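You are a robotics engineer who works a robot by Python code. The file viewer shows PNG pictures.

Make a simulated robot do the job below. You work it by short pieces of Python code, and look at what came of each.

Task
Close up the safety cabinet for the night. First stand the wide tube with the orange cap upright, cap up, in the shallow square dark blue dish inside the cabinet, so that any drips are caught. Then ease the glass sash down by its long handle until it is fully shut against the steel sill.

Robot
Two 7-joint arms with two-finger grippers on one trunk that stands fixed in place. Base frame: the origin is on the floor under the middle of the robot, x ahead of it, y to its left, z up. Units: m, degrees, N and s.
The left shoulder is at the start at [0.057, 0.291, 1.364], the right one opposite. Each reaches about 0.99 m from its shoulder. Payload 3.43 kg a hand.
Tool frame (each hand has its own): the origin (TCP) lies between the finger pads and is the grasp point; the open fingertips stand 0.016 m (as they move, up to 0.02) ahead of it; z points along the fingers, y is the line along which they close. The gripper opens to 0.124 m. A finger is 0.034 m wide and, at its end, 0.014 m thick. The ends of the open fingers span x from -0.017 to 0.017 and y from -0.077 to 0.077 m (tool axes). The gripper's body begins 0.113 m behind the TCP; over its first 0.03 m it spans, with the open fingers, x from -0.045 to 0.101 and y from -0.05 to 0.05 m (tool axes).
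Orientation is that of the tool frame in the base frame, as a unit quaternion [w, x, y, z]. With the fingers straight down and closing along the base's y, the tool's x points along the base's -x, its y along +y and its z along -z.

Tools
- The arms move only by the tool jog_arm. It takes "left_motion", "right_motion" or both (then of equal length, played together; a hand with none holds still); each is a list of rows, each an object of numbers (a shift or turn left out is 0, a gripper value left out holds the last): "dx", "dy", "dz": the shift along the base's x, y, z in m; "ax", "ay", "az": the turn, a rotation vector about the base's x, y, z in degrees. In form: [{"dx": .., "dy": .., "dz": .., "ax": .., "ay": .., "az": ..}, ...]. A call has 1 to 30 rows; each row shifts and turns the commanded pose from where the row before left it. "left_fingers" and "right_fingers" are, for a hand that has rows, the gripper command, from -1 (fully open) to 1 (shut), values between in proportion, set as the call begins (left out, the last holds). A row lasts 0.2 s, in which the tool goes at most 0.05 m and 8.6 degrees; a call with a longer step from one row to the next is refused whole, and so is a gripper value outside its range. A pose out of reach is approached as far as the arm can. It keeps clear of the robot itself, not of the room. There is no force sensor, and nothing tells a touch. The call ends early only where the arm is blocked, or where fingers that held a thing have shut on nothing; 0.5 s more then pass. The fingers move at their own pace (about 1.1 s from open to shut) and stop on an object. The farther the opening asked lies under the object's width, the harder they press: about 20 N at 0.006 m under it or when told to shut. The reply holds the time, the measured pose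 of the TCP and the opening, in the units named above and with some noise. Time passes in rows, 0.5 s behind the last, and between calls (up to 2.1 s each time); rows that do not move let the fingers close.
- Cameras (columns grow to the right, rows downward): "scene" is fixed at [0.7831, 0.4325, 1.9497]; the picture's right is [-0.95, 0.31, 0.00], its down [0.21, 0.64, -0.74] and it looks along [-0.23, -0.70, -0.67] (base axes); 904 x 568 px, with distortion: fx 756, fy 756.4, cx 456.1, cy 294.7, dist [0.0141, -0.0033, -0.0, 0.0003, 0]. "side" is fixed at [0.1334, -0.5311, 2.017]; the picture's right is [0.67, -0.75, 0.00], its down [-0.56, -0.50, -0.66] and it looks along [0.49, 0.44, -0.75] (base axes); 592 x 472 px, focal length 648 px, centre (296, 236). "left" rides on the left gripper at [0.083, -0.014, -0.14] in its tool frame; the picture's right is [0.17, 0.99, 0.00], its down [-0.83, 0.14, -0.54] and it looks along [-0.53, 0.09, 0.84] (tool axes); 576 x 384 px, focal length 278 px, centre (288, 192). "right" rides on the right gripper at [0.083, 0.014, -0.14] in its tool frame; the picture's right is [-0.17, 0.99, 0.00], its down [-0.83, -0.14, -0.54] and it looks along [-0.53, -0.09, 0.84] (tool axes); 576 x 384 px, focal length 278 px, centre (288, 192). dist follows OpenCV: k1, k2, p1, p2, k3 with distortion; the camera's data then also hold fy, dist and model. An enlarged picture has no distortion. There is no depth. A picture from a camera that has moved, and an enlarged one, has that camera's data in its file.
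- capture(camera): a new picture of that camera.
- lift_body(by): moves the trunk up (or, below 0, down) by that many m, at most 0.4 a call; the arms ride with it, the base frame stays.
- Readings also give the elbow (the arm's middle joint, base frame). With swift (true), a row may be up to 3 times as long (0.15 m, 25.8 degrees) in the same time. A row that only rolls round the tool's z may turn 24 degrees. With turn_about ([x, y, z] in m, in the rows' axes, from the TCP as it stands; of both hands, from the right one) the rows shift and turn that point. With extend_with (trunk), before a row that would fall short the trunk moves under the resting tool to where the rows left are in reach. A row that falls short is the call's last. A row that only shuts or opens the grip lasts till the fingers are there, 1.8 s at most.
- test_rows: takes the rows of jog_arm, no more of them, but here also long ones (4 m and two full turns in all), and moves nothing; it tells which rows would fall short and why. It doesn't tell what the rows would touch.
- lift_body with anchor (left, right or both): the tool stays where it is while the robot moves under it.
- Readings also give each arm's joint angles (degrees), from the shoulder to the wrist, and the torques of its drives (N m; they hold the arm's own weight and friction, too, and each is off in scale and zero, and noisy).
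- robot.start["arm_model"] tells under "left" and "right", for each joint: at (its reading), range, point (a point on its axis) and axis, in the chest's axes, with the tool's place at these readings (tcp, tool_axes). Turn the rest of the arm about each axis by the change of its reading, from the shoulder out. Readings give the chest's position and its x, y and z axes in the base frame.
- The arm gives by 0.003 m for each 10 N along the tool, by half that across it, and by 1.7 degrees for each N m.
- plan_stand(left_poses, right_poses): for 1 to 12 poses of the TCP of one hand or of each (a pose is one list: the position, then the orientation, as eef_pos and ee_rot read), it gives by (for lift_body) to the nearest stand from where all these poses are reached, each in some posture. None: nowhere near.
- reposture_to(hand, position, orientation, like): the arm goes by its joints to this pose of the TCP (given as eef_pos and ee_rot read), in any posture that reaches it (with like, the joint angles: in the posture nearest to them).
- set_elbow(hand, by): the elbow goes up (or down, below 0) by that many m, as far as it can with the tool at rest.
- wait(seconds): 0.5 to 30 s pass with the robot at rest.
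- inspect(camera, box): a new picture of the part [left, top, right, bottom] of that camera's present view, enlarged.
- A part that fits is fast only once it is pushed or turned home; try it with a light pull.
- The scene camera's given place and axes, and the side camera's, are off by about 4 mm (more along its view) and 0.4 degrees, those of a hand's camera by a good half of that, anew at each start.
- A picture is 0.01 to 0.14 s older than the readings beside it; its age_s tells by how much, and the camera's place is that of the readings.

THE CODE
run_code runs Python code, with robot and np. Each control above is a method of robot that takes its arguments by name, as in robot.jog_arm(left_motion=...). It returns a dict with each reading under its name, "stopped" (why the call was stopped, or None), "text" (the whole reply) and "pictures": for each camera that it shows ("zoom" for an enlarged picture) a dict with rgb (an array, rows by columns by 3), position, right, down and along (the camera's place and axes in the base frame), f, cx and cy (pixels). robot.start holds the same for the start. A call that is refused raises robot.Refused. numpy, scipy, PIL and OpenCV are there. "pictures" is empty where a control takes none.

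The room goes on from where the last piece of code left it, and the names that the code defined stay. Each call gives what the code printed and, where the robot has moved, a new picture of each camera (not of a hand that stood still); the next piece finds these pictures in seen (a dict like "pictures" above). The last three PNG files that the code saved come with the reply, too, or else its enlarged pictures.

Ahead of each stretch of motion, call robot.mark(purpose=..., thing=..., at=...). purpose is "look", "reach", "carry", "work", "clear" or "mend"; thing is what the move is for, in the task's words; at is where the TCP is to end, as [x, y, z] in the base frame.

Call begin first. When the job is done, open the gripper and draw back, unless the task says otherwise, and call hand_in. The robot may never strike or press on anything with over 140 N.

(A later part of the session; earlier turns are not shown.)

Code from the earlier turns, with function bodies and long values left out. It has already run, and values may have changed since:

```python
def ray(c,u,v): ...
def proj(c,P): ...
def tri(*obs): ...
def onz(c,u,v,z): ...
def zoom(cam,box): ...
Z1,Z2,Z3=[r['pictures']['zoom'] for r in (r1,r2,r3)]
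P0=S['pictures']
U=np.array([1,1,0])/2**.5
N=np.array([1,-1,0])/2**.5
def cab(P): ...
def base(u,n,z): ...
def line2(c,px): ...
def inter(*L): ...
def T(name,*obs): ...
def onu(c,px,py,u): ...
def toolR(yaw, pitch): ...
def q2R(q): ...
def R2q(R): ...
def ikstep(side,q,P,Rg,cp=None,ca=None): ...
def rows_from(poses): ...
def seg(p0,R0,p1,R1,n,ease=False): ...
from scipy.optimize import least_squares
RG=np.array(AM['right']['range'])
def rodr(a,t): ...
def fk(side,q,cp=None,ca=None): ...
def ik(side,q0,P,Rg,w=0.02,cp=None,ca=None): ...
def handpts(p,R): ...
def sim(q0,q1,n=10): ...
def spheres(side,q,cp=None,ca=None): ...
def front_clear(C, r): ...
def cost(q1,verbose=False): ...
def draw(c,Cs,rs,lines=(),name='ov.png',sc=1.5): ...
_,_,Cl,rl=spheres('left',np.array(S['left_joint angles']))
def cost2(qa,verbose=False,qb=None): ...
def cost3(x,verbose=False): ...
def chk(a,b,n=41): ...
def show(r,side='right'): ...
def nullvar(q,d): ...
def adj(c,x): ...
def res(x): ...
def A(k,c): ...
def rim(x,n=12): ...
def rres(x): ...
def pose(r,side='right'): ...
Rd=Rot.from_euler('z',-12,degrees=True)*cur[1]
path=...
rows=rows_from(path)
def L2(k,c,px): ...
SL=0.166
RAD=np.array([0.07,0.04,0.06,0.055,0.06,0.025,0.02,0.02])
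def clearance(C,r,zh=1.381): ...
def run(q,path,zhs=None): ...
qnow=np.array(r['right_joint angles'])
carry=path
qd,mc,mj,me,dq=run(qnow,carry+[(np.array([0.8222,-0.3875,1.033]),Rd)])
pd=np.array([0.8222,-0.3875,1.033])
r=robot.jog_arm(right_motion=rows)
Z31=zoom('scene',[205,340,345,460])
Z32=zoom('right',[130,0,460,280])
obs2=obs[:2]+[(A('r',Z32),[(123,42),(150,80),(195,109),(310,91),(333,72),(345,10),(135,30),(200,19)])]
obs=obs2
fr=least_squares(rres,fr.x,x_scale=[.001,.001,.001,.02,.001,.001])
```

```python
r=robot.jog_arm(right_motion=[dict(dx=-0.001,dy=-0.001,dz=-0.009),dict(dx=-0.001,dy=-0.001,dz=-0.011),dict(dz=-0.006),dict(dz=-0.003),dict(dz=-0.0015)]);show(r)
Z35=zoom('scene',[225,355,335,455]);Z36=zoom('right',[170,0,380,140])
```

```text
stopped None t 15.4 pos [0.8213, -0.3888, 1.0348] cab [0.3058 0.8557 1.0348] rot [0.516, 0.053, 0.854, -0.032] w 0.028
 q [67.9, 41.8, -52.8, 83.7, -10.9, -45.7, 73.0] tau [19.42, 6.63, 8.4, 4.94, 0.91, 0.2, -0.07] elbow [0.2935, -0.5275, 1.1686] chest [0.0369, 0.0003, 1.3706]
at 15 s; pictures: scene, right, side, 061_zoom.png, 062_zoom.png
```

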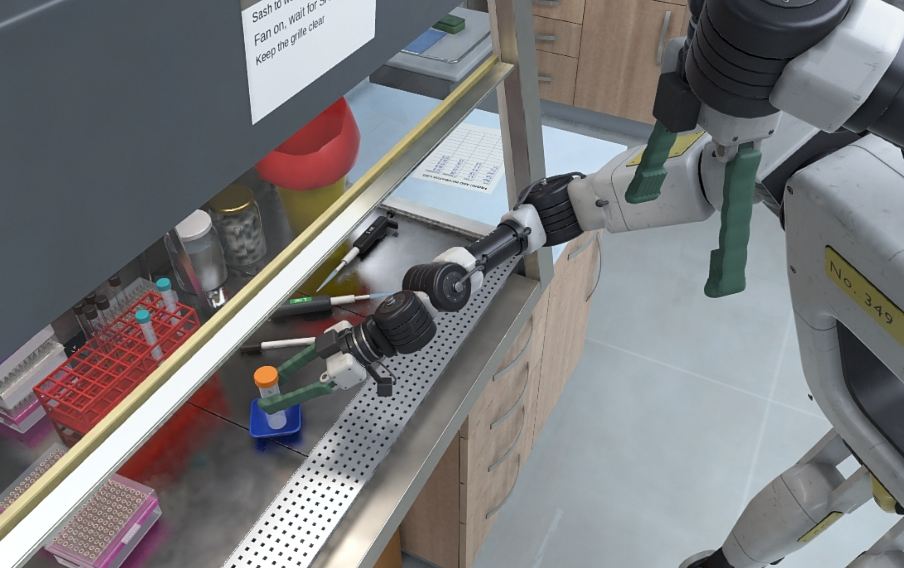

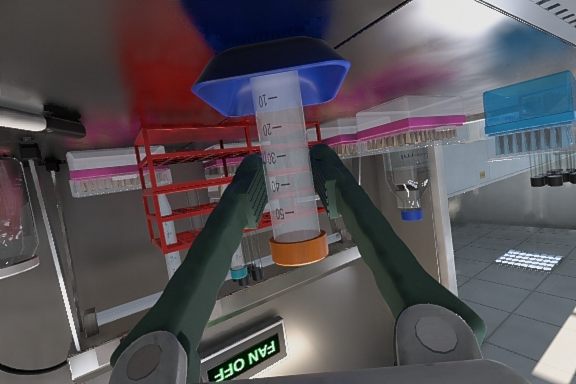

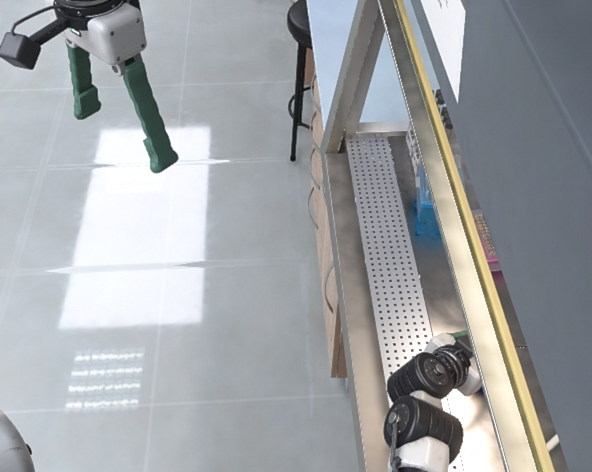

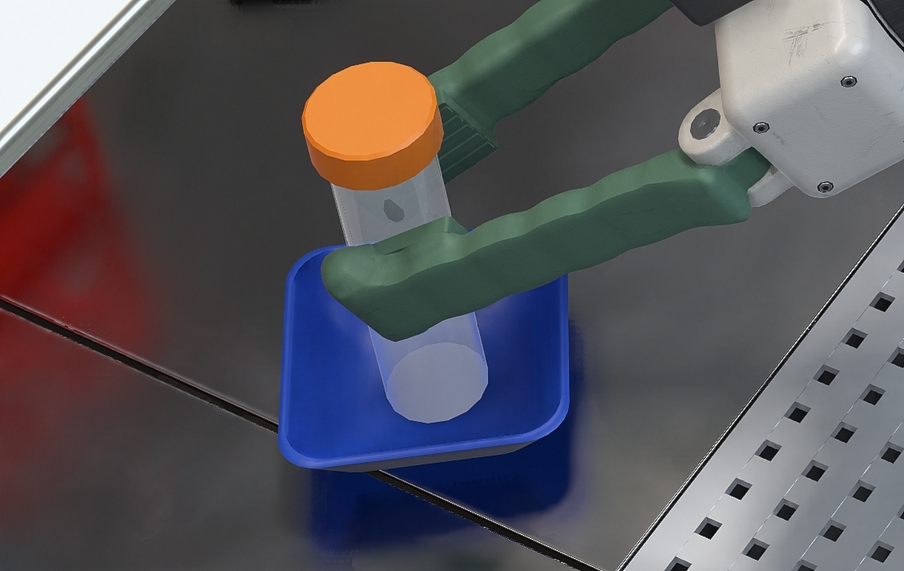

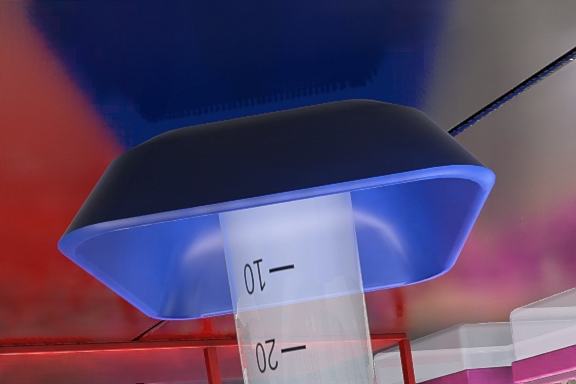

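```python
from scipy.interpolate import PchipInterpolator
qd=np.array(r['right_joint angles']);pd,Rd=pose(r)
def yp(R):
    z=R.apply([0,0,1]);return np.degrees(np.arctan2(z[1],z[0])),np.degrees(np.arcsin(-z[2]))
def spline(W,step=0.036):
    W=np.array(W,float);s=np.r_[0,np.cumsum(np.linalg.norm(np.diff(W[:,:3],axis=0),axis=1))]
    f=PchipInterpolator(s,W);n=int(np.ceil(s[-1]/step));t=np.linspace(0,1,n+1);t=0.55*t+0.45*(0.5-0.5*np.cos(np.pi*t))
    return [(base(*w[:3]),toolR(w[3],w[4])) for w in f(t*s[-1])]
def leftclear(q):
    C=spheres('right',q)[2];return (np.linalg.norm(C[:,None]-Cl[None],axis=2)-RAD[:,None]-RAD[None]).min()
back=pd-0.085*Rd.apply([0,0,1])+[0,0.003,0.005];y0,pi0=yp(Rd);print(cab(back),y0,pi0)
qbk,mc,mj,me,dq=run(qd,seg(pd,Rd,back,Rd,4));print(qbk.round(0),mc.round(3))
for u in (0.38,0.42,0.46):
  for yaw in (-27,-20):
    for pt,pbm in ((20,20),(24,24),(20,28)):
        W=[list(cab(back))+[y0,pi0],[u-0.07,0.69,1.17,-15,24],[u,0.635,1.34,yaw,pt],[u,0.65,1.425,yaw,pt],[u,0.70,1.425,yaw,pt]]
        pa_=spline(W);q1,mc1,mj1,me1,dq1=run(qbk,pa_)
        pb_=seg(base(u,0.7,1.41),toolR(yaw,pt),base(u,0.70-0.436*SL,1.41-0.436),toolR(yaw,pbm),14)
        q2,mc2,mj2,me2,dq2=run(q1,pb_,np.linspace(1.381,0.945,15))
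        print(u,yaw,pt,pbm,'up',mc1[:6].min().round(3),round(mj1),round(me1,3),round(dq1),q1.round(0),round(leftclear(q1),3),'| down',mc2[:6].min().round(3),mc2[:6].argmin(),round(mj2),round(me2,3),round(dq2),q2.round(0))
```

```text
[0.2617 0.7942 1.0793] -7.099954407139487 27.71810161807151
[ 63.  49. -48. 103. -19. -57.  81.] [0.018 0.135 0.115 0.133 0.079 0.03  0.054 0.054]
0.38 -27 20 20 up 0.018 2 0.01 7 [  95.   14.  -41.   94.  -16. -107.   65.] 0.062 | down 0.024 0 8 0.0 5 [  86.   18. -102.   85.   -7.  -93.  120.]
0.38 -27 24 24 up 0.018 2 0.019 8 [  96.   12.  -40.   93.   -8. -109.   57.] 0.065 | down 0.028 0 7 0.0 5 [ 84.  19. -97.  87.  -0. -92. 109.]
0.38 -27 20 28 up 0.018 2 0.01 7 [  95.   14.  -41.   94.  -16. -107.   65.] 0.062 | down 0.03 0 8 0.0 4 [ 80.  20. -88.  87.  -7. -91. 109.]
0.38 -20 20 20 up 0.018 5 0.0 7 [  91.   13.  -32.   98.  -22. -103.   61.] 0.064 | down 0.017 0 13 0.0 7 [  91.   20. -109.   90.   -9.  -88.  125.]
0.38 -20 24 24 up 0.018 3 0.0 7 [  91.   10.  -29.   96.  -19. -105.   55.] 0.067 | down 0.024 0 10 0.0 7 [  87.   22. -101.   91.   -6.  -86.  115.]
0.38 -20 20 28 up 0.018 5 0.0 7 [  91.   13.  -32.   98.  -22. -103.   61.] 0.064 | down 0.025 0 13 0.0 5 [ 83.  24. -92.  92. -10. -85. 111.]
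0.42 -27 20 20 up 0.018 4 0.0 7 [  99.   11.  -45.   86.  -17. -103.   68.] 0.082 | down 0.038 0 12 0.0 5 [  86.   12. -101.   77.   -3.  -90.  115.]
0.42 -27 24 24 up 0.018 3 0.0 7 [  99.    9.  -41.   84.  -14. -105.   63.] 0.086 | down 0.043 0 10 0.0 4 [ 83.  14. -95.  78.  -1. -89. 108.]
0.42 -27 20 28 up 0.018 4 0.0 7 [  99.   11.  -45.   86.  -17. -103.   68.] 0.082 | down 0.043 0 12 0.0 3 [ 81.  14. -88.  79.  -4. -88. 105.]
0.42 -20 20 20 up 0.018 9 0.0 6 [ 95.  12. -39.  90. -17. -99.  62.] 0.077 | down 0.027 0 16 0.0 6 [  89.   16. -107.   82.    1.  -85.  113.]
0.42 -20 24 24 up 0.018 7 0.0 6 [  95.    9.  -35.   88.  -15. -101.   56.] 0.08 | down 0.035 0 14 0.0 6 [ 85.  17. -99.  83.   2. -84. 105.]
0.42 -20 20 28 up 0.018 9 0.0 6 [ 95.  12. -39.  90. -17. -99.  62.] 0.077 | down 0.034 0 16 0.0 4 [ 82.  18. -90.  84.  -2. -83. 102.]
0.46 -27 20 20 up 0.018 9 0.0 6 [103.   7. -50.  77. -12. -99.  68.] 0.093 | down 0.055 0 16 0.0 4 [  85.    6. -100.   67.    4.  -86.  107.]
0.46 -27 24 24 up 0.018 8 0.0 6 [ 102.    5.  -46.   75.  -11. -100.   63.] 0.093 | down 0.061 0 15 0.0 4 [ 83.   8. -93.  68.   5. -85. 100.]
0.46 -27 20 28 up 0.018 9 0.0 6 [103.   7. -50.  77. -12. -99.  68.] 0.093 | down 0.059 0 16 0.0 3 [ 81.   8. -87.  69.   2. -84.  98.]
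0.46 -20 20 20 up 0.018 13 0.0 5 [ 99.   9. -44.  82. -14. -95.  63.] 0.096 | down 0.042 0 20 0.0 5 [  87.   11. -103.   73.    7.  -81.  104.]
0.46 -20 24 24 up 0.018 11 0.0 5 [ 98.   6. -40.  80. -12. -97.  58.] 0.096 | down 0.049 0 18 0.0 5 [ 84.  12. -96.  74.   8. -80.  97.]
0.46 -20 20 28 up 0.018 13 0.0 5 [ 99.   9. -44.  82. -14. -95.  63.] 0.096 | down 0.048 0 20 0.0 4 [ 81.  12. -88.  74.   3. -79.  95.]
at 15 s; pictures: none, as the robot has not moved
```

```python
uS,yawS,pitS=0.45,-25,21
W=[list(cab(pd))+[y0,pi0],list(cab(pd+[-0.022,0.003,0.045]))+[y0,pi0],list(cab(pd+[-0.036,0.012,0.095]))+[y0-1,pi0-1],[0.39,0.72,1.195,-16,24],[uS-0.005,0.632,1.31,yawS+2,pitS],[uS,0.628,1.395,yawS,pitS]]
pa_=spline(W,0.034);pa_[0]=(pd,Rd)
q1,mc1,mj1,me1,dq1=run(qd,pa_);print(q1.round(0),mc1.round(3),mj1,me1,dq1,leftclear(q1),len(pa_))
rows=[{}]+rows_from(pa_);print(max(np.linalg.norm([x.get(k,0) for k in('dx','dy','dz')]) for x in rows))
print(np.array([p-pd for p,_ in pa_[:7]]))
t=robot.test_rows(right_motion=rows+rows_from([pa_[-1],(base(uS,0.65,1.425),pa_[-1][1]),(base(uS,0.70,1.42),pa_[-1][1]),(base(uS,0.626,0.965),pa_[-1][1])]))['text'];print(t)
if 'every row' in t and mc1.min()>0.025:
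    robot.mark(purpose='clear',thing='wide tube with the orange cap',at=pa_[-1][0].tolist())
    r=robot.jog_arm(right_motion=rows,right_fingers=-0.15);show(r)
    Z37=zoom('scene',[225,355,335,455])
```

```text
[  96.    4.  -46.   88.  -25. -108.   78.] [0.03  0.123 0.056 0.077 0.079 0.03  0.054 0.021] 6.512683036860636 6.548785133226429e-05 7.454969459125607 0.05827790705416662 16
0.04815507812089426
[[ 0.      0.      0.    ]
 [-0.0104  0.0004  0.0184]
 [-0.0208  0.0025  0.0416]
 [-0.0292  0.0067  0.0721]
 [-0.0379  0.0147  0.0996]
 [-0.0415  0.0401  0.1173]
 [-0.039   0.0815  0.1314]]
every row is in reach
at 15 s; pictures: scene, side
```

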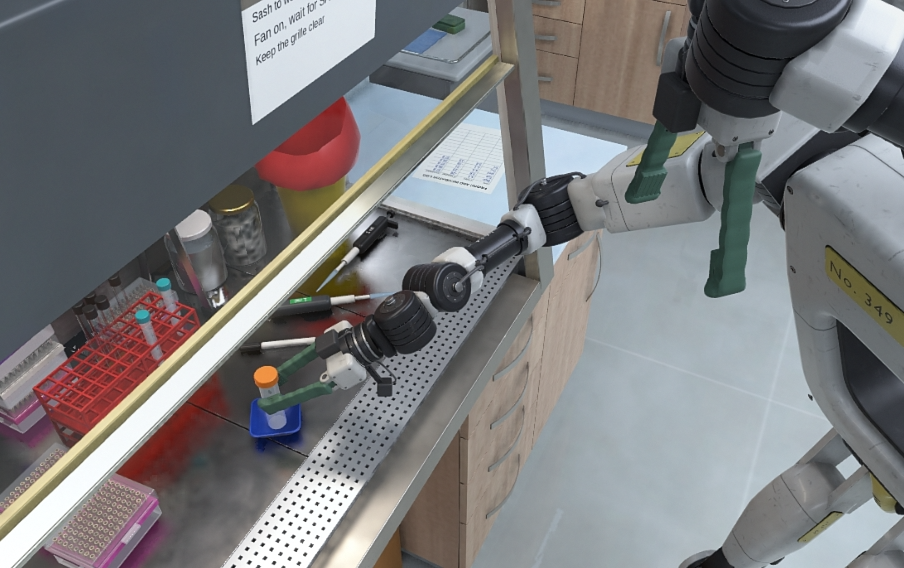

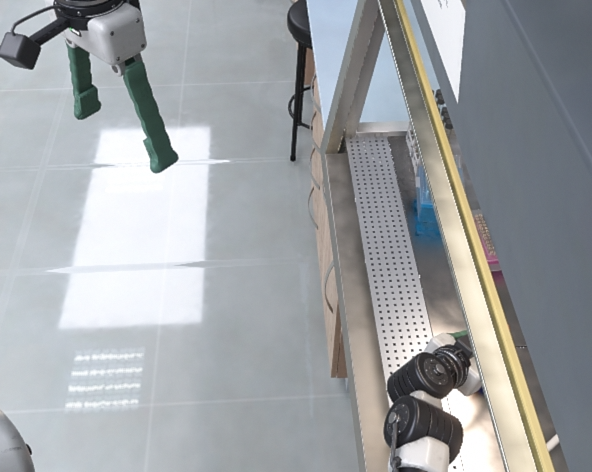

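```python
robot.mark(purpose='clear',thing='wide tube with the orange cap',at=pa_[-1][0].tolist())
r=robot.jog_arm(right_motion=[{}],right_fingers=-0.15);show(r)
if r['right_gripper_width']>0.06:
    rows=rows_from(pa_);rows[0]['dz']+=0.002
    r=robot.jog_arm(right_motion=rows);show(r)
Z37=zoom('scene',[225,355,335,455])
Z38=zoom('right',[130,90,460,310])
```

```text
stopped None t 16.4 pos [0.8197, -0.3888, 1.0327] cab [0.3047 0.8545 1.0327] rot [0.516, 0.053, 0.854, -0.032] w 0.071
 q [67.7, 41.8, -53.1, 83.7, -10.2, -45.7, 72.7] tau [22.27, 7.07, 10.6, 5.73, 1.84, 0.3, -0.06] elbow [0.2938, -0.528, 1.1692] chest [0.0373, 0.0001, 1.3705]
stopped None t 19.9 pos [0.763, -0.1257, 1.3942] cab [0.4506 0.6284 1.3942] rot [0.55, 0.174, 0.808, -0.12] w 0.071
 q [96.2, 3.8, -44.8, 87.6, -25.0, -108.5, 77.3] tau [26.96, -1.32, 7.74, 4.46, 0.94, 0.37, -0.09] elbow [0.4359, -0.2926, 1.2875] chest [0.0394, 0.0004, 1.3715]
at 20 s; pictures: scene, right, side, 068_zoom.png, 069_zoom.png
```

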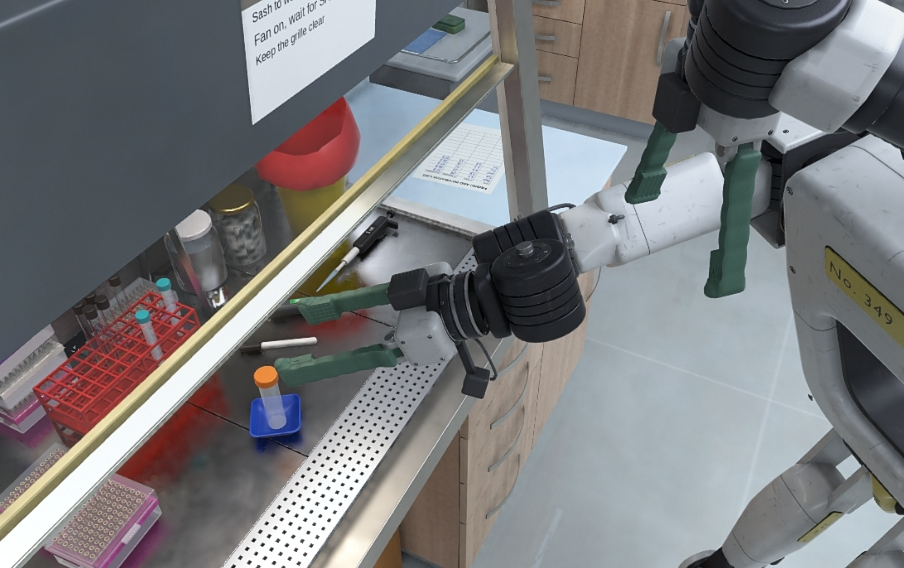

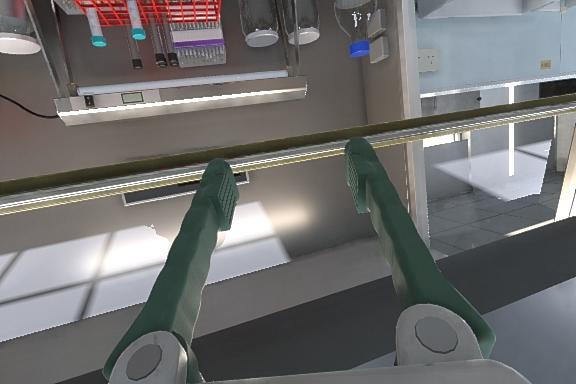

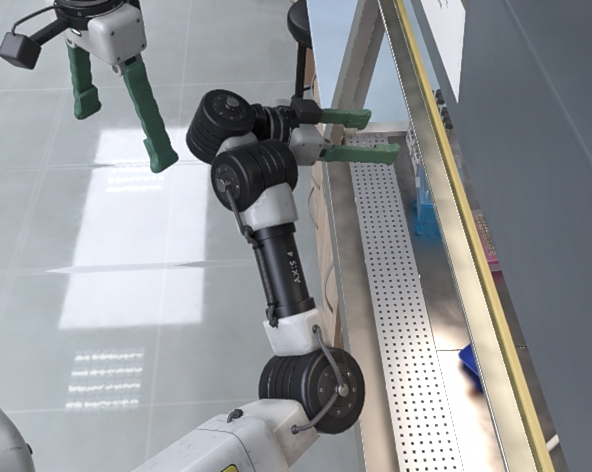

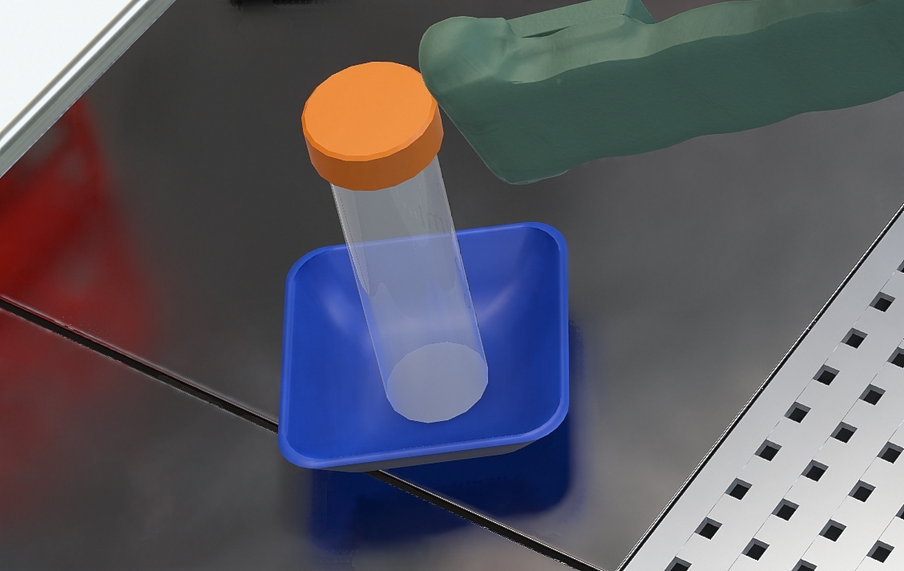

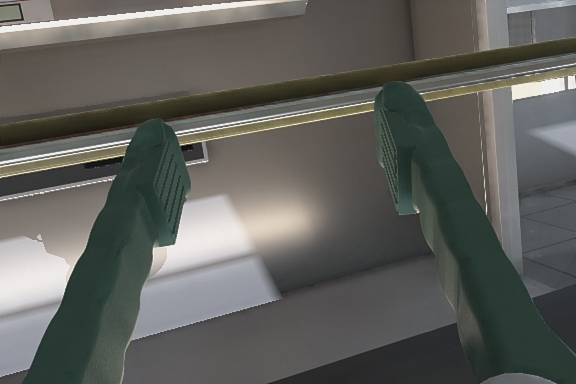

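```python
P5=dict(seen)
Z39=zoom('right',[245,125,341,189])
Z40=zoom('side',[345,95,445,175])
Z41=zoom('scene',[200,270,380,400])
p,R=pose(r)
for k,c in (('sd',Z40),('sc',Z41)):
    print(k,[proj(A(k,c),p+R.apply([x,y,0.019])).round() for y in (-0.042,0.042) for x in (-0.017,0.017)])
```

```text
sd [array([337., 288.]), array([278., 399.]), array([173.,  92.]), array([120., 201.])]
sc [array([461., 141.]), array([530., 238.]), array([359., 399.]), array([436., 497.])]
at 20 s; pictures: 071_zoom.png, 072_zoom.png, 073_zoom.png
```

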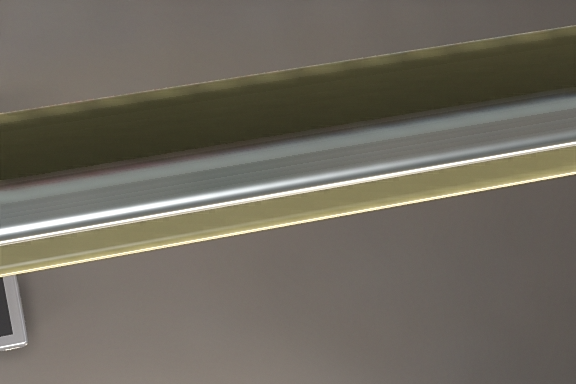

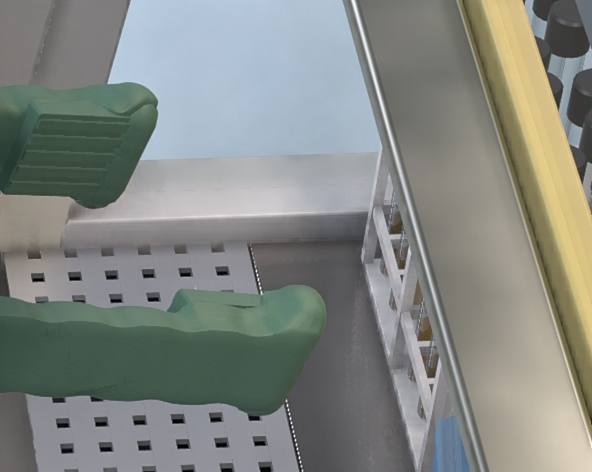

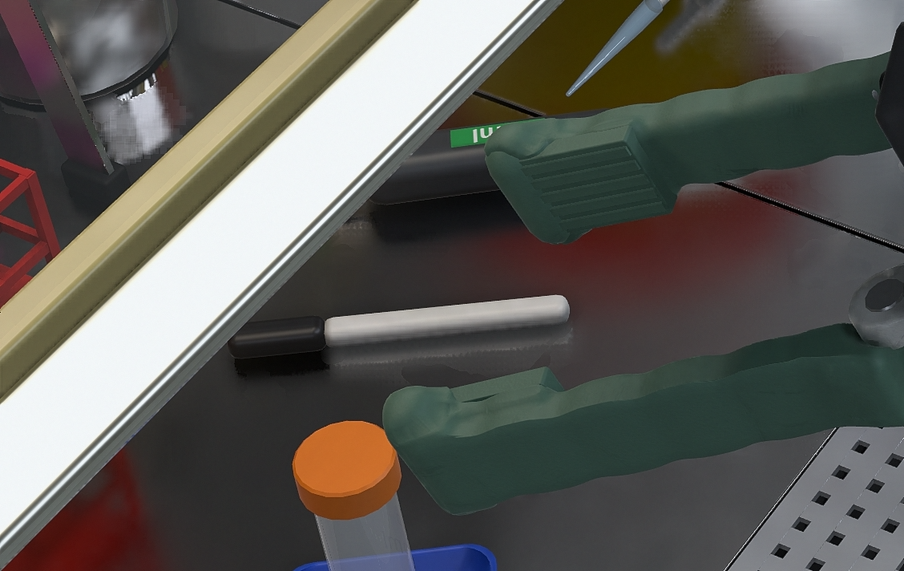

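```python
tips=[]
for a,b in [((298,312),(512,148)),((258,388),(558,215)),((131,108),(413,415)),((95,183),(465,486))]:
    P,e=tri((A('sd',Z40),*a),(A('sc',Z41),*b));tips.append(R.inv().apply(P-p));print(cab(P),tips[-1],e)
print(np.mean(tips,0))
sdF=L2('sd',Z40,[(343,0),(466,470)]);sdT=L2('sd',Z40,[(359,0),(484,470)]);sdY=L2('sd',Z40,[(457,0),(590,445)]);sdY2=L2('sd',Z40,[(473,0),(590,385)]);sdY3=L2('sd',Z40,[(522,0),(590,215)])
rB=L2('r',Z39,[(0,188),(575,92)]);rT=L2('r',Z39,[(0,243),(575,144)]);rYb=L2('r',Z39,[(0,114),(575,26)]);rYt=L2('r',Z39,[(0,277),(575,173)])
print('front/bottom',inter(sdF,rB),'top front',inter(sdT,rT),'ys',inter(sdY,rT),'ytop front',inter(sdY2,rYt),'ytop back',inter(sdY3,rYt),'ybottom',inter(sdY3,rYb),sep='\n')
print(rB,rT)
scT=L2('sc',Z41,[(0,528),(537,0)]);scY=L2('sc',Z41,[(0,403),(419,0)])
print(inter(sdT,scT),inter(sdY,scY))
```

```text
[0.4143 0.6552 1.4008] [-0.0105 -0.0434  0.0091] [0.0002, 0.0002]
[0.4113 0.6473 1.3791] [ 0.0127 -0.0434  0.0091] [0.0003, 0.0003]
[0.4952 0.6247 1.4005] [-0.0104  0.043   0.009 ] [0.0004, 0.0004]
[0.4926 0.6166 1.3783] [0.0133 0.0435 0.0093] [0.0006, 0.0006]
[ 0.0013 -0.0001  0.0091]
front/bottom
(array([0.6959, 1.3734]), [0.0, 0.0])
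top front
(array([0.6976, 1.381 ]), [0.0, 0.0])
ys
(array([0.7239, 1.3828]), [0.0, 0.0])
ytop front
(array([0.7262, 1.3879]), [0.0, 0.0])
ytop back
(array([0.739, 1.389]), [0.0, 0.0])
ybottom
(array([0.7499, 1.3634]), [0.0, 0.0])
(array([0.4677, 1.3654]), [np.float64(92.04887077021837), np.float64(91.98127247832758)]) (array([0.4677, 1.3654]), [np.float64(93.87781540126262), np.float64(93.88439122631213)])
(array([0.6973, 1.3818]), [0.0, 0.0]) (array([0.7246, 1.3809]), [0.0, 0.0])
at 20 s; pictures: none, as the robot has not moved
```

```python
c0=cab(p);Rs=R
pts_=[c0,[0.45,0.636,1.405],[0.45,0.654,1.416],[0.45,0.676,1.420],[0.45,0.695,1.418],[0.45,0.7035,1.411]]
path=[(base(*w),Rs) for w in pts_];rows=rows_from(path)
t=robot.test_rows(right_motion=rows)['text'];print(t)
if 'every row' in t:
    robot.mark(purpose='reach',thing='long handle of the glass sash',at=path[-1][0].tolist())
    r=robot.jog_arm(right_motion=rows,right_fingers=1);show(r)
    Z42=zoom('side',[385,85,485,165]);Z43=zoom('scene',[140,290,290,385]);Z44=zoom('right',[220,90,355,180])
```

```text
every row is in reach
stopped None t 21.3 pos [0.8131, -0.1791, 1.412] cab [0.4483 0.7016 1.412 ] rot [0.552, 0.176, 0.806, -0.123] w 0.0
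 q [99.2, 8.0, -42.9, 80.3, -25.3, -99.3, 74.7] tau [28.04, -1.13, 7.76, 5.26, 1.18, 0.44, -0.11] elbow [0.4395, -0.3227, 1.3073] chest [0.0398, 0.0004, 1.3715]
at 21 s; pictures: scene, right, side, 076_zoom.png, 077_zoom.png, 078_zoom.png
```

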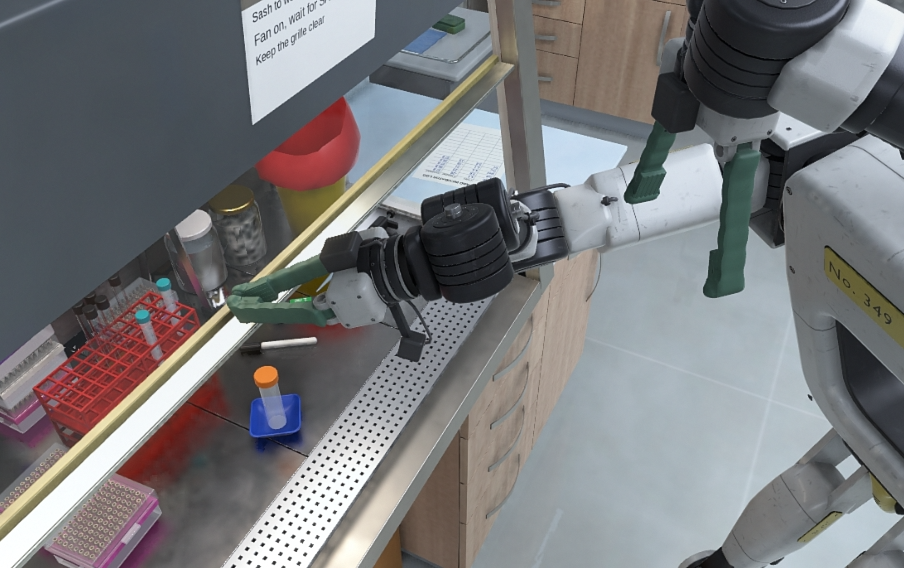

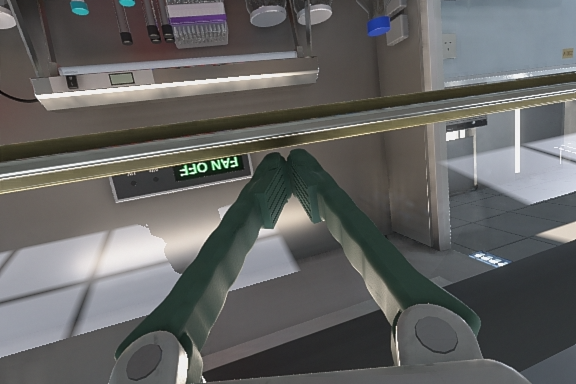

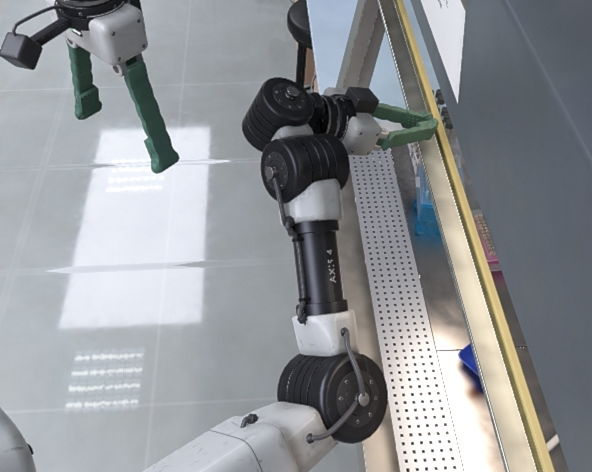

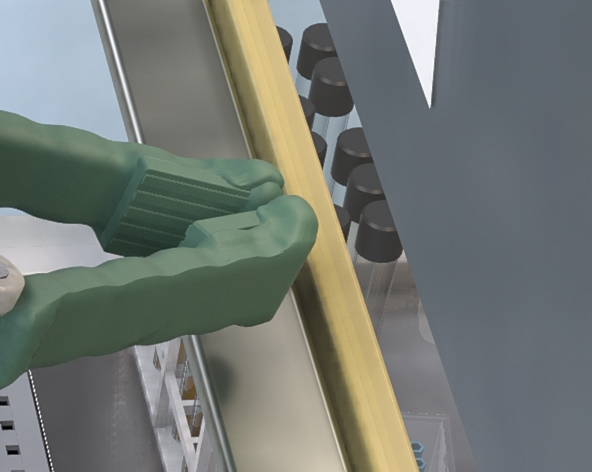

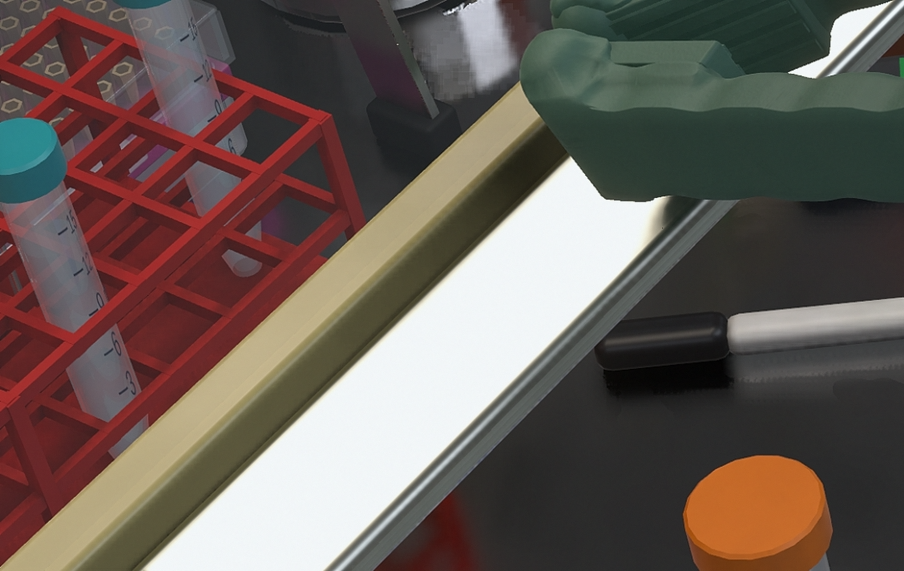

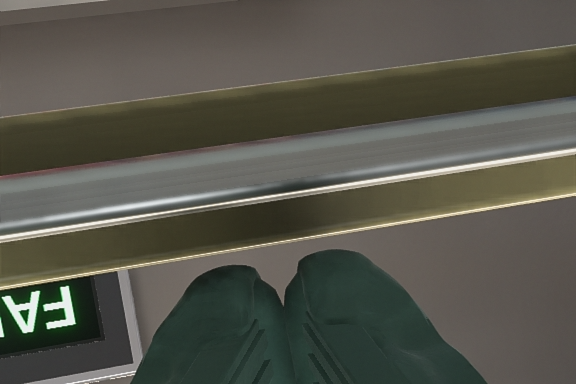

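```python
tau0=np.array(r['right_joint torques']);r_top=r
def down(dzs,sl=SL,dn=0.0):
    tot=sum(dzs);out=[]
    for d in dzs:
        v=base(0,-d*sl+dn*d/tot,-d);out.append(dict(dx=float(v[0]),dy=float(v[1]),dz=float(v[2])))
    return out
robot.mark(purpose='work',thing='long handle of the glass sash',at=base(0.449,0.629,0.97).tolist())
r=robot.jog_arm(right_motion=down([0.006,0.006,0.007,0.009,0.012,0.014,0.015,0.015,0.015,0.011],dn=0.0015));show(r)
def zoom_at(cam,P,w,h):
    c=robot.capture(camera=cam)['pictures'][cam] if cam=='right' else P0[cam]
    u,v=proj(c,P);return zoom(cam,[int(u-w/2),int(v-h/2),int(u+w/2),int(v+h/2)])
p,R=pose(r)
Z45=zoom_at('side',p,100,80);Z46=zoom_at('scene',p,150,95);Z47=zoom('right',[220,110,355,200])
```

```text
stopped None t 23.6 pos [0.8013, -0.1661, 1.3059] cab [0.4492 0.6841 1.3059] rot [0.555, 0.178, 0.804, -0.122] w 0.0
 q [92.7, 12.8, -54.5, 86.3, -20.8, -97.5, 83.5] tau [18.28, -2.01, 6.49, 1.97, 0.55, -0.29, -0.13] elbow [0.4259, -0.3489, 1.2574] chest [0.0389, 0.0006, 1.3714]
at 24 s; pictures: scene, right, side, 081_zoom.png, 082_zoom.png, 083_zoom.png
```

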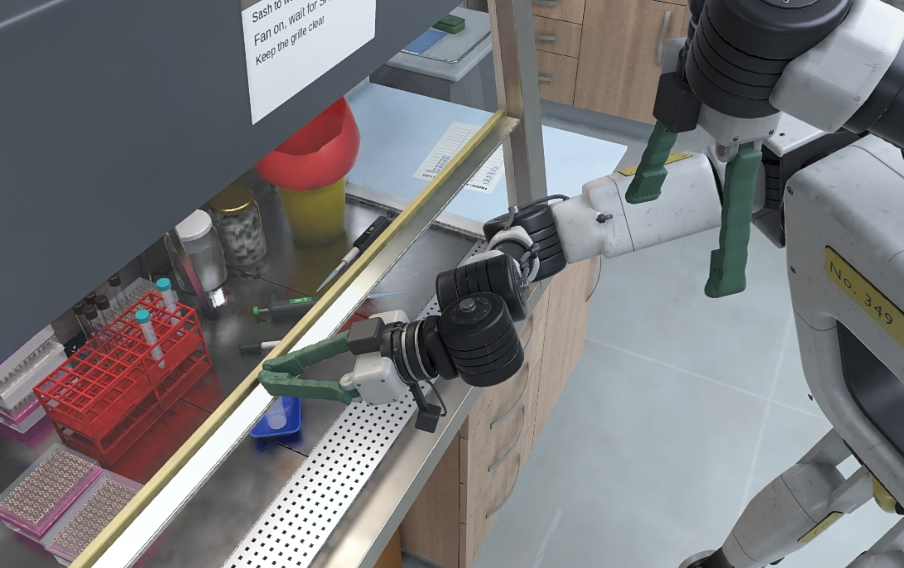

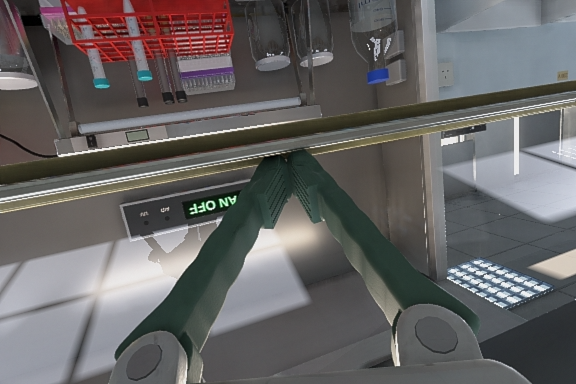

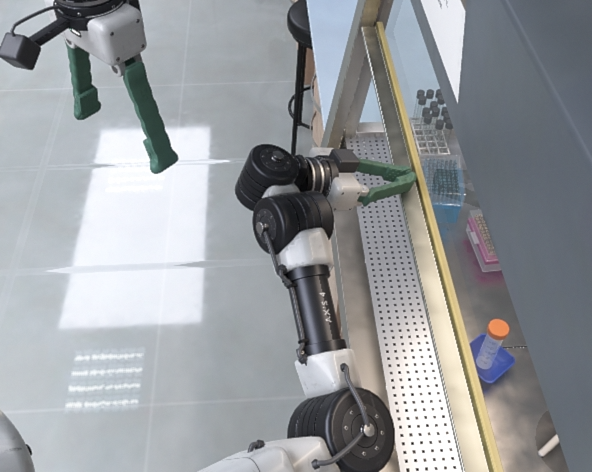

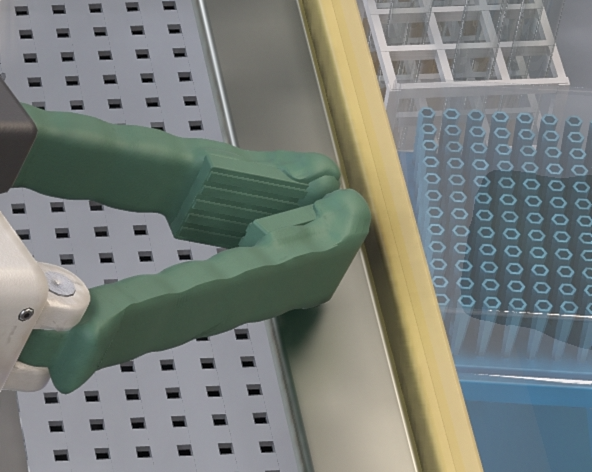

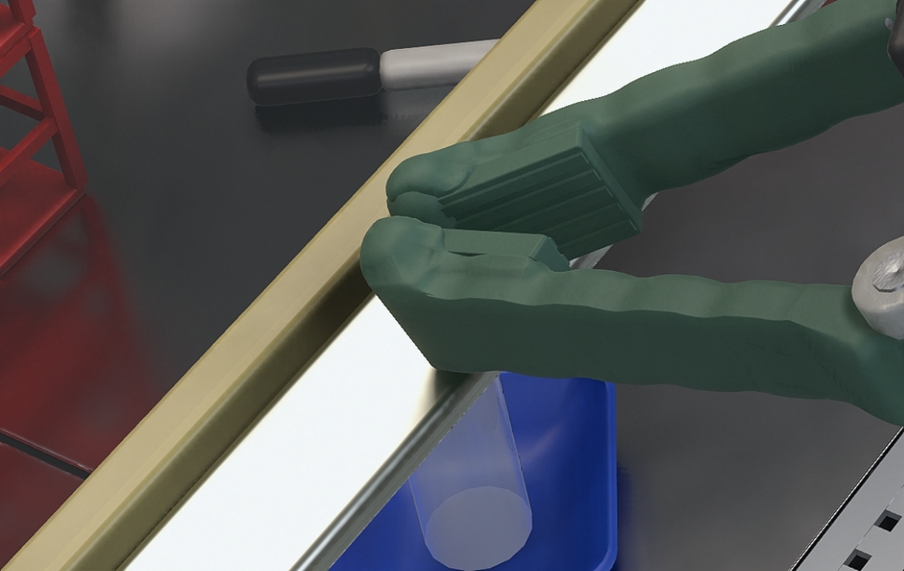

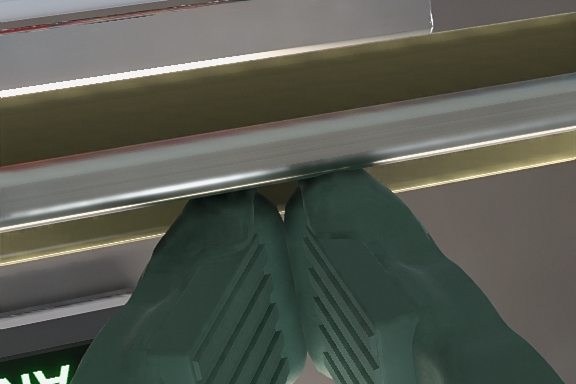

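```python
h,e=inter(L2('sd',Z45,[(299,0),(419,470)]),L2('sc',Z46,[(124,570),(657,0)]));print(h,(0.7246-h[0])/(1.3809-h[1]),cab(p)[1:]-h)
h2,e=inter(L2('sd',Z45,[(202,0),(312,470)]),L2('sc',Z46,[(290,570),(797,0)]));print(h2,(0.6973-h2[0])/(1.3818-h2[1]),cab(p)[1:]-h2)
dzs=[0.008,0.014]+[0.018]*13+[0.016,0.012,0.006];print(sum(dzs))
rows=down(dzs,dn=0.002)
pp=p.copy();path=[]
for x in rows: pp=pp+[x['dx'],x['dy'],x['dz']];path.append((pp,R))
path.append((pp+base(0,-0.05*SL,-0.05),R))
q2,mc2,mj2,me2,dq2=run(np.array(r['right_joint angles']),path,[a[2]-0.025 for a,_ in path]);print(q2.round(0),mc2.round(3),mj2,me2,cab(pp))
print(robot.test_rows(right_motion=rows)['text'])
```

```text
[0.7108 1.2791] 0.1356264231644723 [-0.0267  0.0268]
[0.681  1.2843] 0.1668073464346212 [0.003  0.0216]
0.29
[  86.    9. -100.   70.   -5.  -85.  116.] [ 0.048  0.116  0.139  0.176  0.074  0.121  0.006 -0.015] 17.407683156901527 8.751621825908154e-05 [0.4492 0.6379 1.0159]
every row is in reach
at 24 s; pictures: scene, side
```

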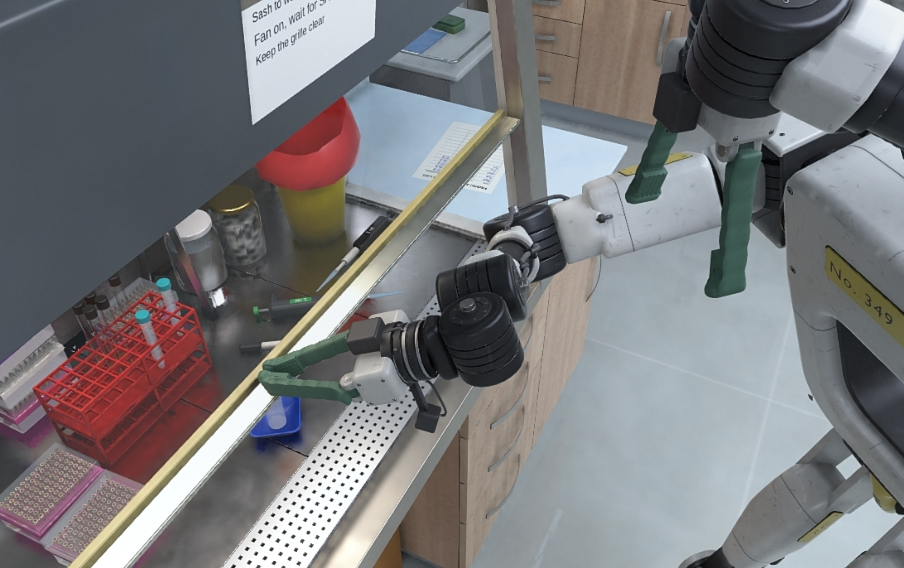

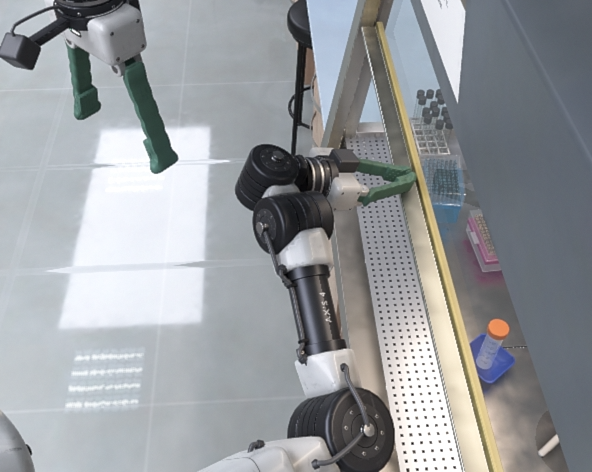

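```python
r_mid=r
r=robot.jog_arm(right_motion=rows);show(r)
p,R=pose(r)
Z48=zoom_at('side',p,100,80);Z49=zoom_at('scene',p,150,95);Z50=zoom('right',[150,20,450,220])
```

```text
stopped None t 27.6 pos [0.7672, -0.1322, 1.0195] cab [0.449  0.636  1.0195] rot [0.555, 0.178, 0.804, -0.121] w 0.0
 q [87.9, 12.1, -94.1, 76.2, -10.5, -87.2, 114.1] tau [15.69, 1.07, 6.05, 1.72, 0.12, 0.78, -0.11] elbow [0.4044, -0.3402, 1.2119] chest [0.0354, 0.0007, 1.3716]
Traceback (most recent call last):
  File "code38", line 5, in <module>
    Z48=zoom_at('side',p,100,80);Z49=zoom_at('scene',p,150,95);Z50=zoom('right',[150,20,450,220])
                                     ~~~~~~~^^^^^^^^^^^^^^^^^^
  File "code36", line 12, in zoom_at
    u,v=proj(c,P);return zoom(cam,[int(u-w/2),int(v-h/2),int(u+w/2),int(v+h/2)])
                         ~~~~^^^^^^^^^^^^^^^^^^^^^^^^^^^^^^^^^^^^^^^^^^^^^^^^^^^
  File "code2", line 28, in zoom
    return robot.inspect(camera=cam,box=list(box))['pictures']['zoom']
           ~~~~~~~~~~~~~^^^^^^^^^^^^^^^^^^^^^^^^^^
Refused: 581 is not a number from 0 to 568
at 28 s; pictures: scene, right, side, 088_zoom.png
```

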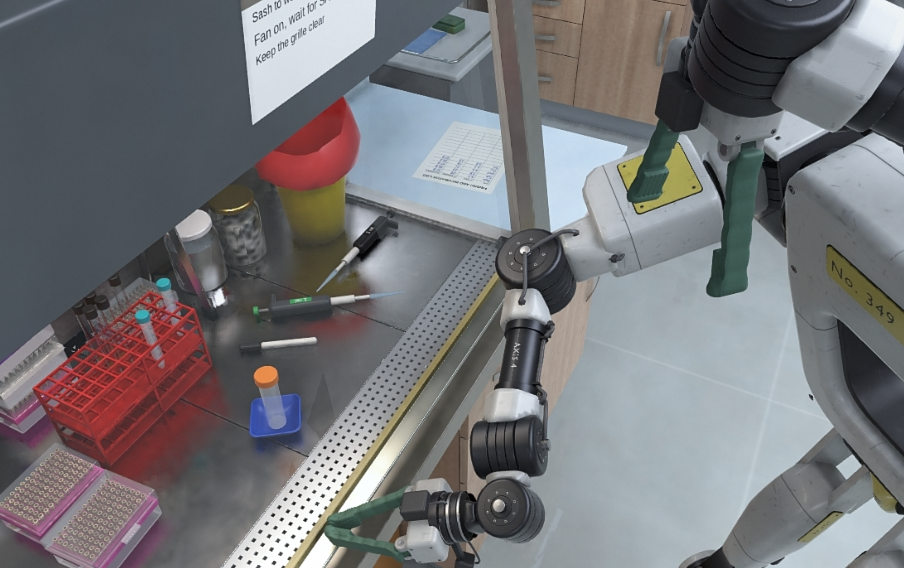

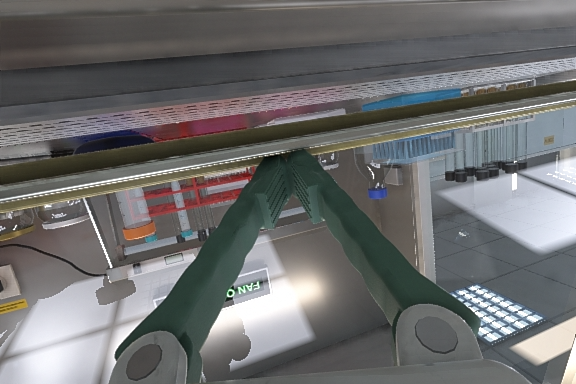

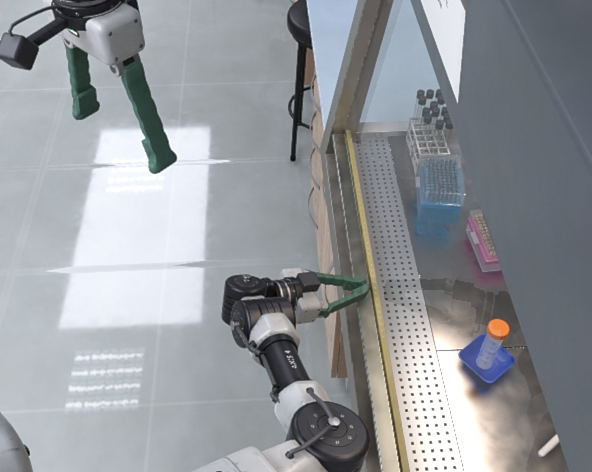

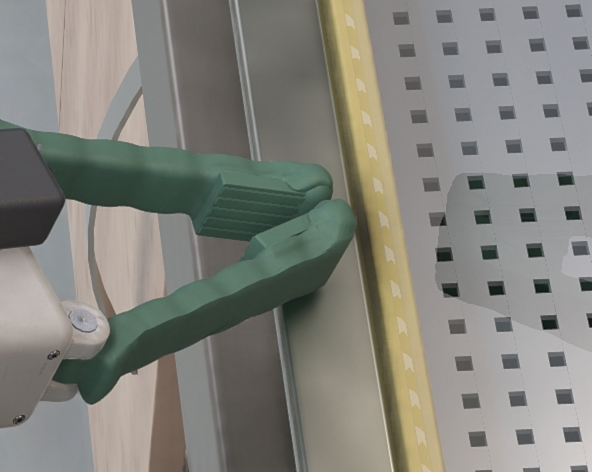

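```python
P6=dict(seen)
Z49=zoom('scene',[290,473,440,568]);Z50=zoom('right',[150,0,435,190]);Z51=zoom('scene',[380,370,500,470])
```

```text
at 28 s; pictures: 090_zoom.png, 091_zoom.png, 092_zoom.png
```

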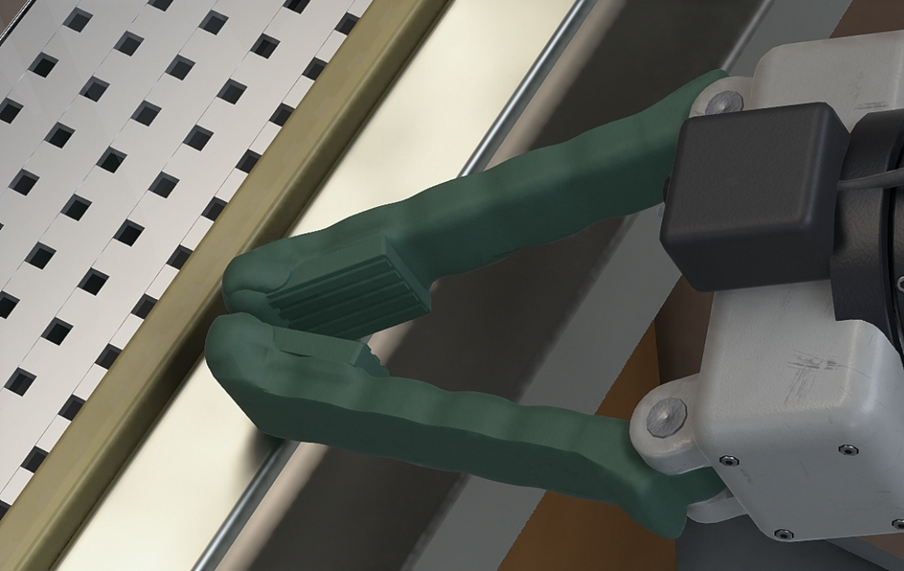

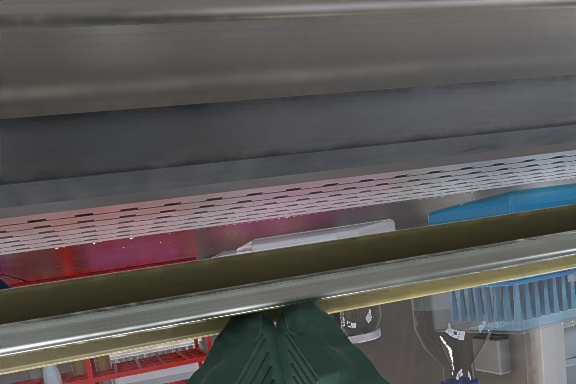

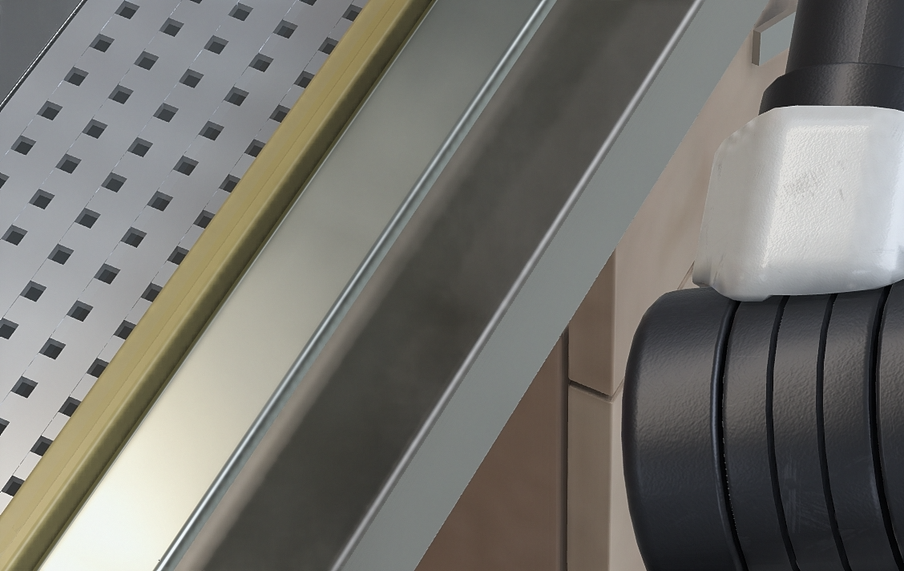

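```python
print('sill front',inter(L2('sc',Z51,[(335,570),(698,0)]),L2('sd',Z48,[(161,0),(228,470)]),L2('r',Z50,[(0,21),(500,3)])))
print('ledge front top',inter(L2('sc',Z51,[(155,570),(541,0)]),L2('sd',Z48,[(238,0),(311,470)]),L2('r',Z50,[(0,352),(575,257)])))
print('ledge back',inter(L2('sc',Z51,[(41,570),(437,0)]),L2('sd',Z48,[(317,0),(394,470)]),L2('r',Z50,[(0,352),(575,257)])))
print('grille front',inter(L2('sc',Z1,[(470,568),(855,0)]),L2('r',Z50,[(0,219),(575,149)])))
def atn(c,px,n):
    o,d=ray(c,*px);return cab(o+d*(n-o@N)/(d@N))
c=A('r',Z50)
print('strip bottom',[atn(c,(288,246),n) for n in (0.658,0.672)])
print('sill back',[atn(c,(288,97),n) for n in (0.665,0.675,0.685)])
print('grille underside',[atn(c,(288,155),n) for n in (0.67,)])
def force(r):
    p,R,pts,axs=fk('right',r['right_joint angles']);return np.cross(axs,p-pts)[:,2]
print(force(r),np.array(r['right_joint torques']))
```

```text
sill front (array([0.6173, 0.9266]), [0.0005, 0.0004, 0.0001])
ledge front top (array([0.6339, 0.9968]), [0.0001, 0.0001, 0.0])
ledge back (array([0.6602, 0.9982]), [0.0002, 0.0002, 0.0001])
grille front (array([0.6721, 0.9575]), [0.0, 0.0])
strip bottom [array([0.4647, 0.658 , 0.9792]), array([0.4693, 0.672 , 0.9785])]
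sill back [array([0.4747, 0.665 , 0.9315]), array([0.4783, 0.675 , 0.9285]), array([0.482 , 0.685 , 0.9256])]
grille underside [array([0.4735, 0.67  , 0.9485])]
[ 0.7122 -0.0615  0.2903  0.0583  0.0787 -0.0931 -0.    ] [15.69  1.07  6.05  1.72  0.12  0.78 -0.11]
at 28 s; pictures: none, as the robot has not moved
```

```python
def push(dzs,dn=0.0):
    global r
    z0=r['right_eef_pos'][2]
    r=robot.jog_arm(right_motion=down(dzs,dn=dn));show(r)
    lag=sum(dzs)-(z0-r['right_eef_pos'][2]);print('  lag',round(lag,4));return lag
lag=push([0.006,0.009,0.008,0.005],dn=0.001)
if lag<0.002 and r['stopped'] is None:
    lag=push([0.005,0.007,0.006,0.004,0.003,0.002],dn=0.001)
Z52=zoom('right',[150,60,435,250]);Z53=zoom('side',[315,110,415,190]);Z54=zoom('scene',[380,370,500,470])
```

```text
stopped None t 28.8 pos [0.7636, -0.1305, 0.9891] cab [0.4477 0.6322 0.9891] rot [0.554, 0.177, 0.805, -0.119] w 0.0
 q [87.0, 10.6, -97.4, 73.3, -8.3, -85.5, 115.5] tau [17.37, 2.43, 5.59, 0.68, 0.26, 0.73, -0.07] elbow [0.4067, -0.3307, 1.2024] chest [0.0358, 0.0009, 1.3708]
  lag -0.0024
stopped None t 30.2 pos [0.7618, -0.1277, 0.969] cab [0.4484 0.629  0.969 ] rot [0.557, 0.178, 0.802, -0.12] w 0.0
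 q [86.2, 8.9, -100.5, 69.9, -6.2, -84.1, 116.7] tau [8.9, 0.6, 2.8, -0.02, -0.78, 2.51, 0.05] elbow [0.4075, -0.3181, 1.1967] chest [0.0341, 0.0008, 1.3723]
  lag 0.0069
at 30 s; pictures: scene, right, side, 095_zoom.png, 096_zoom.png, 097_zoom.png
```

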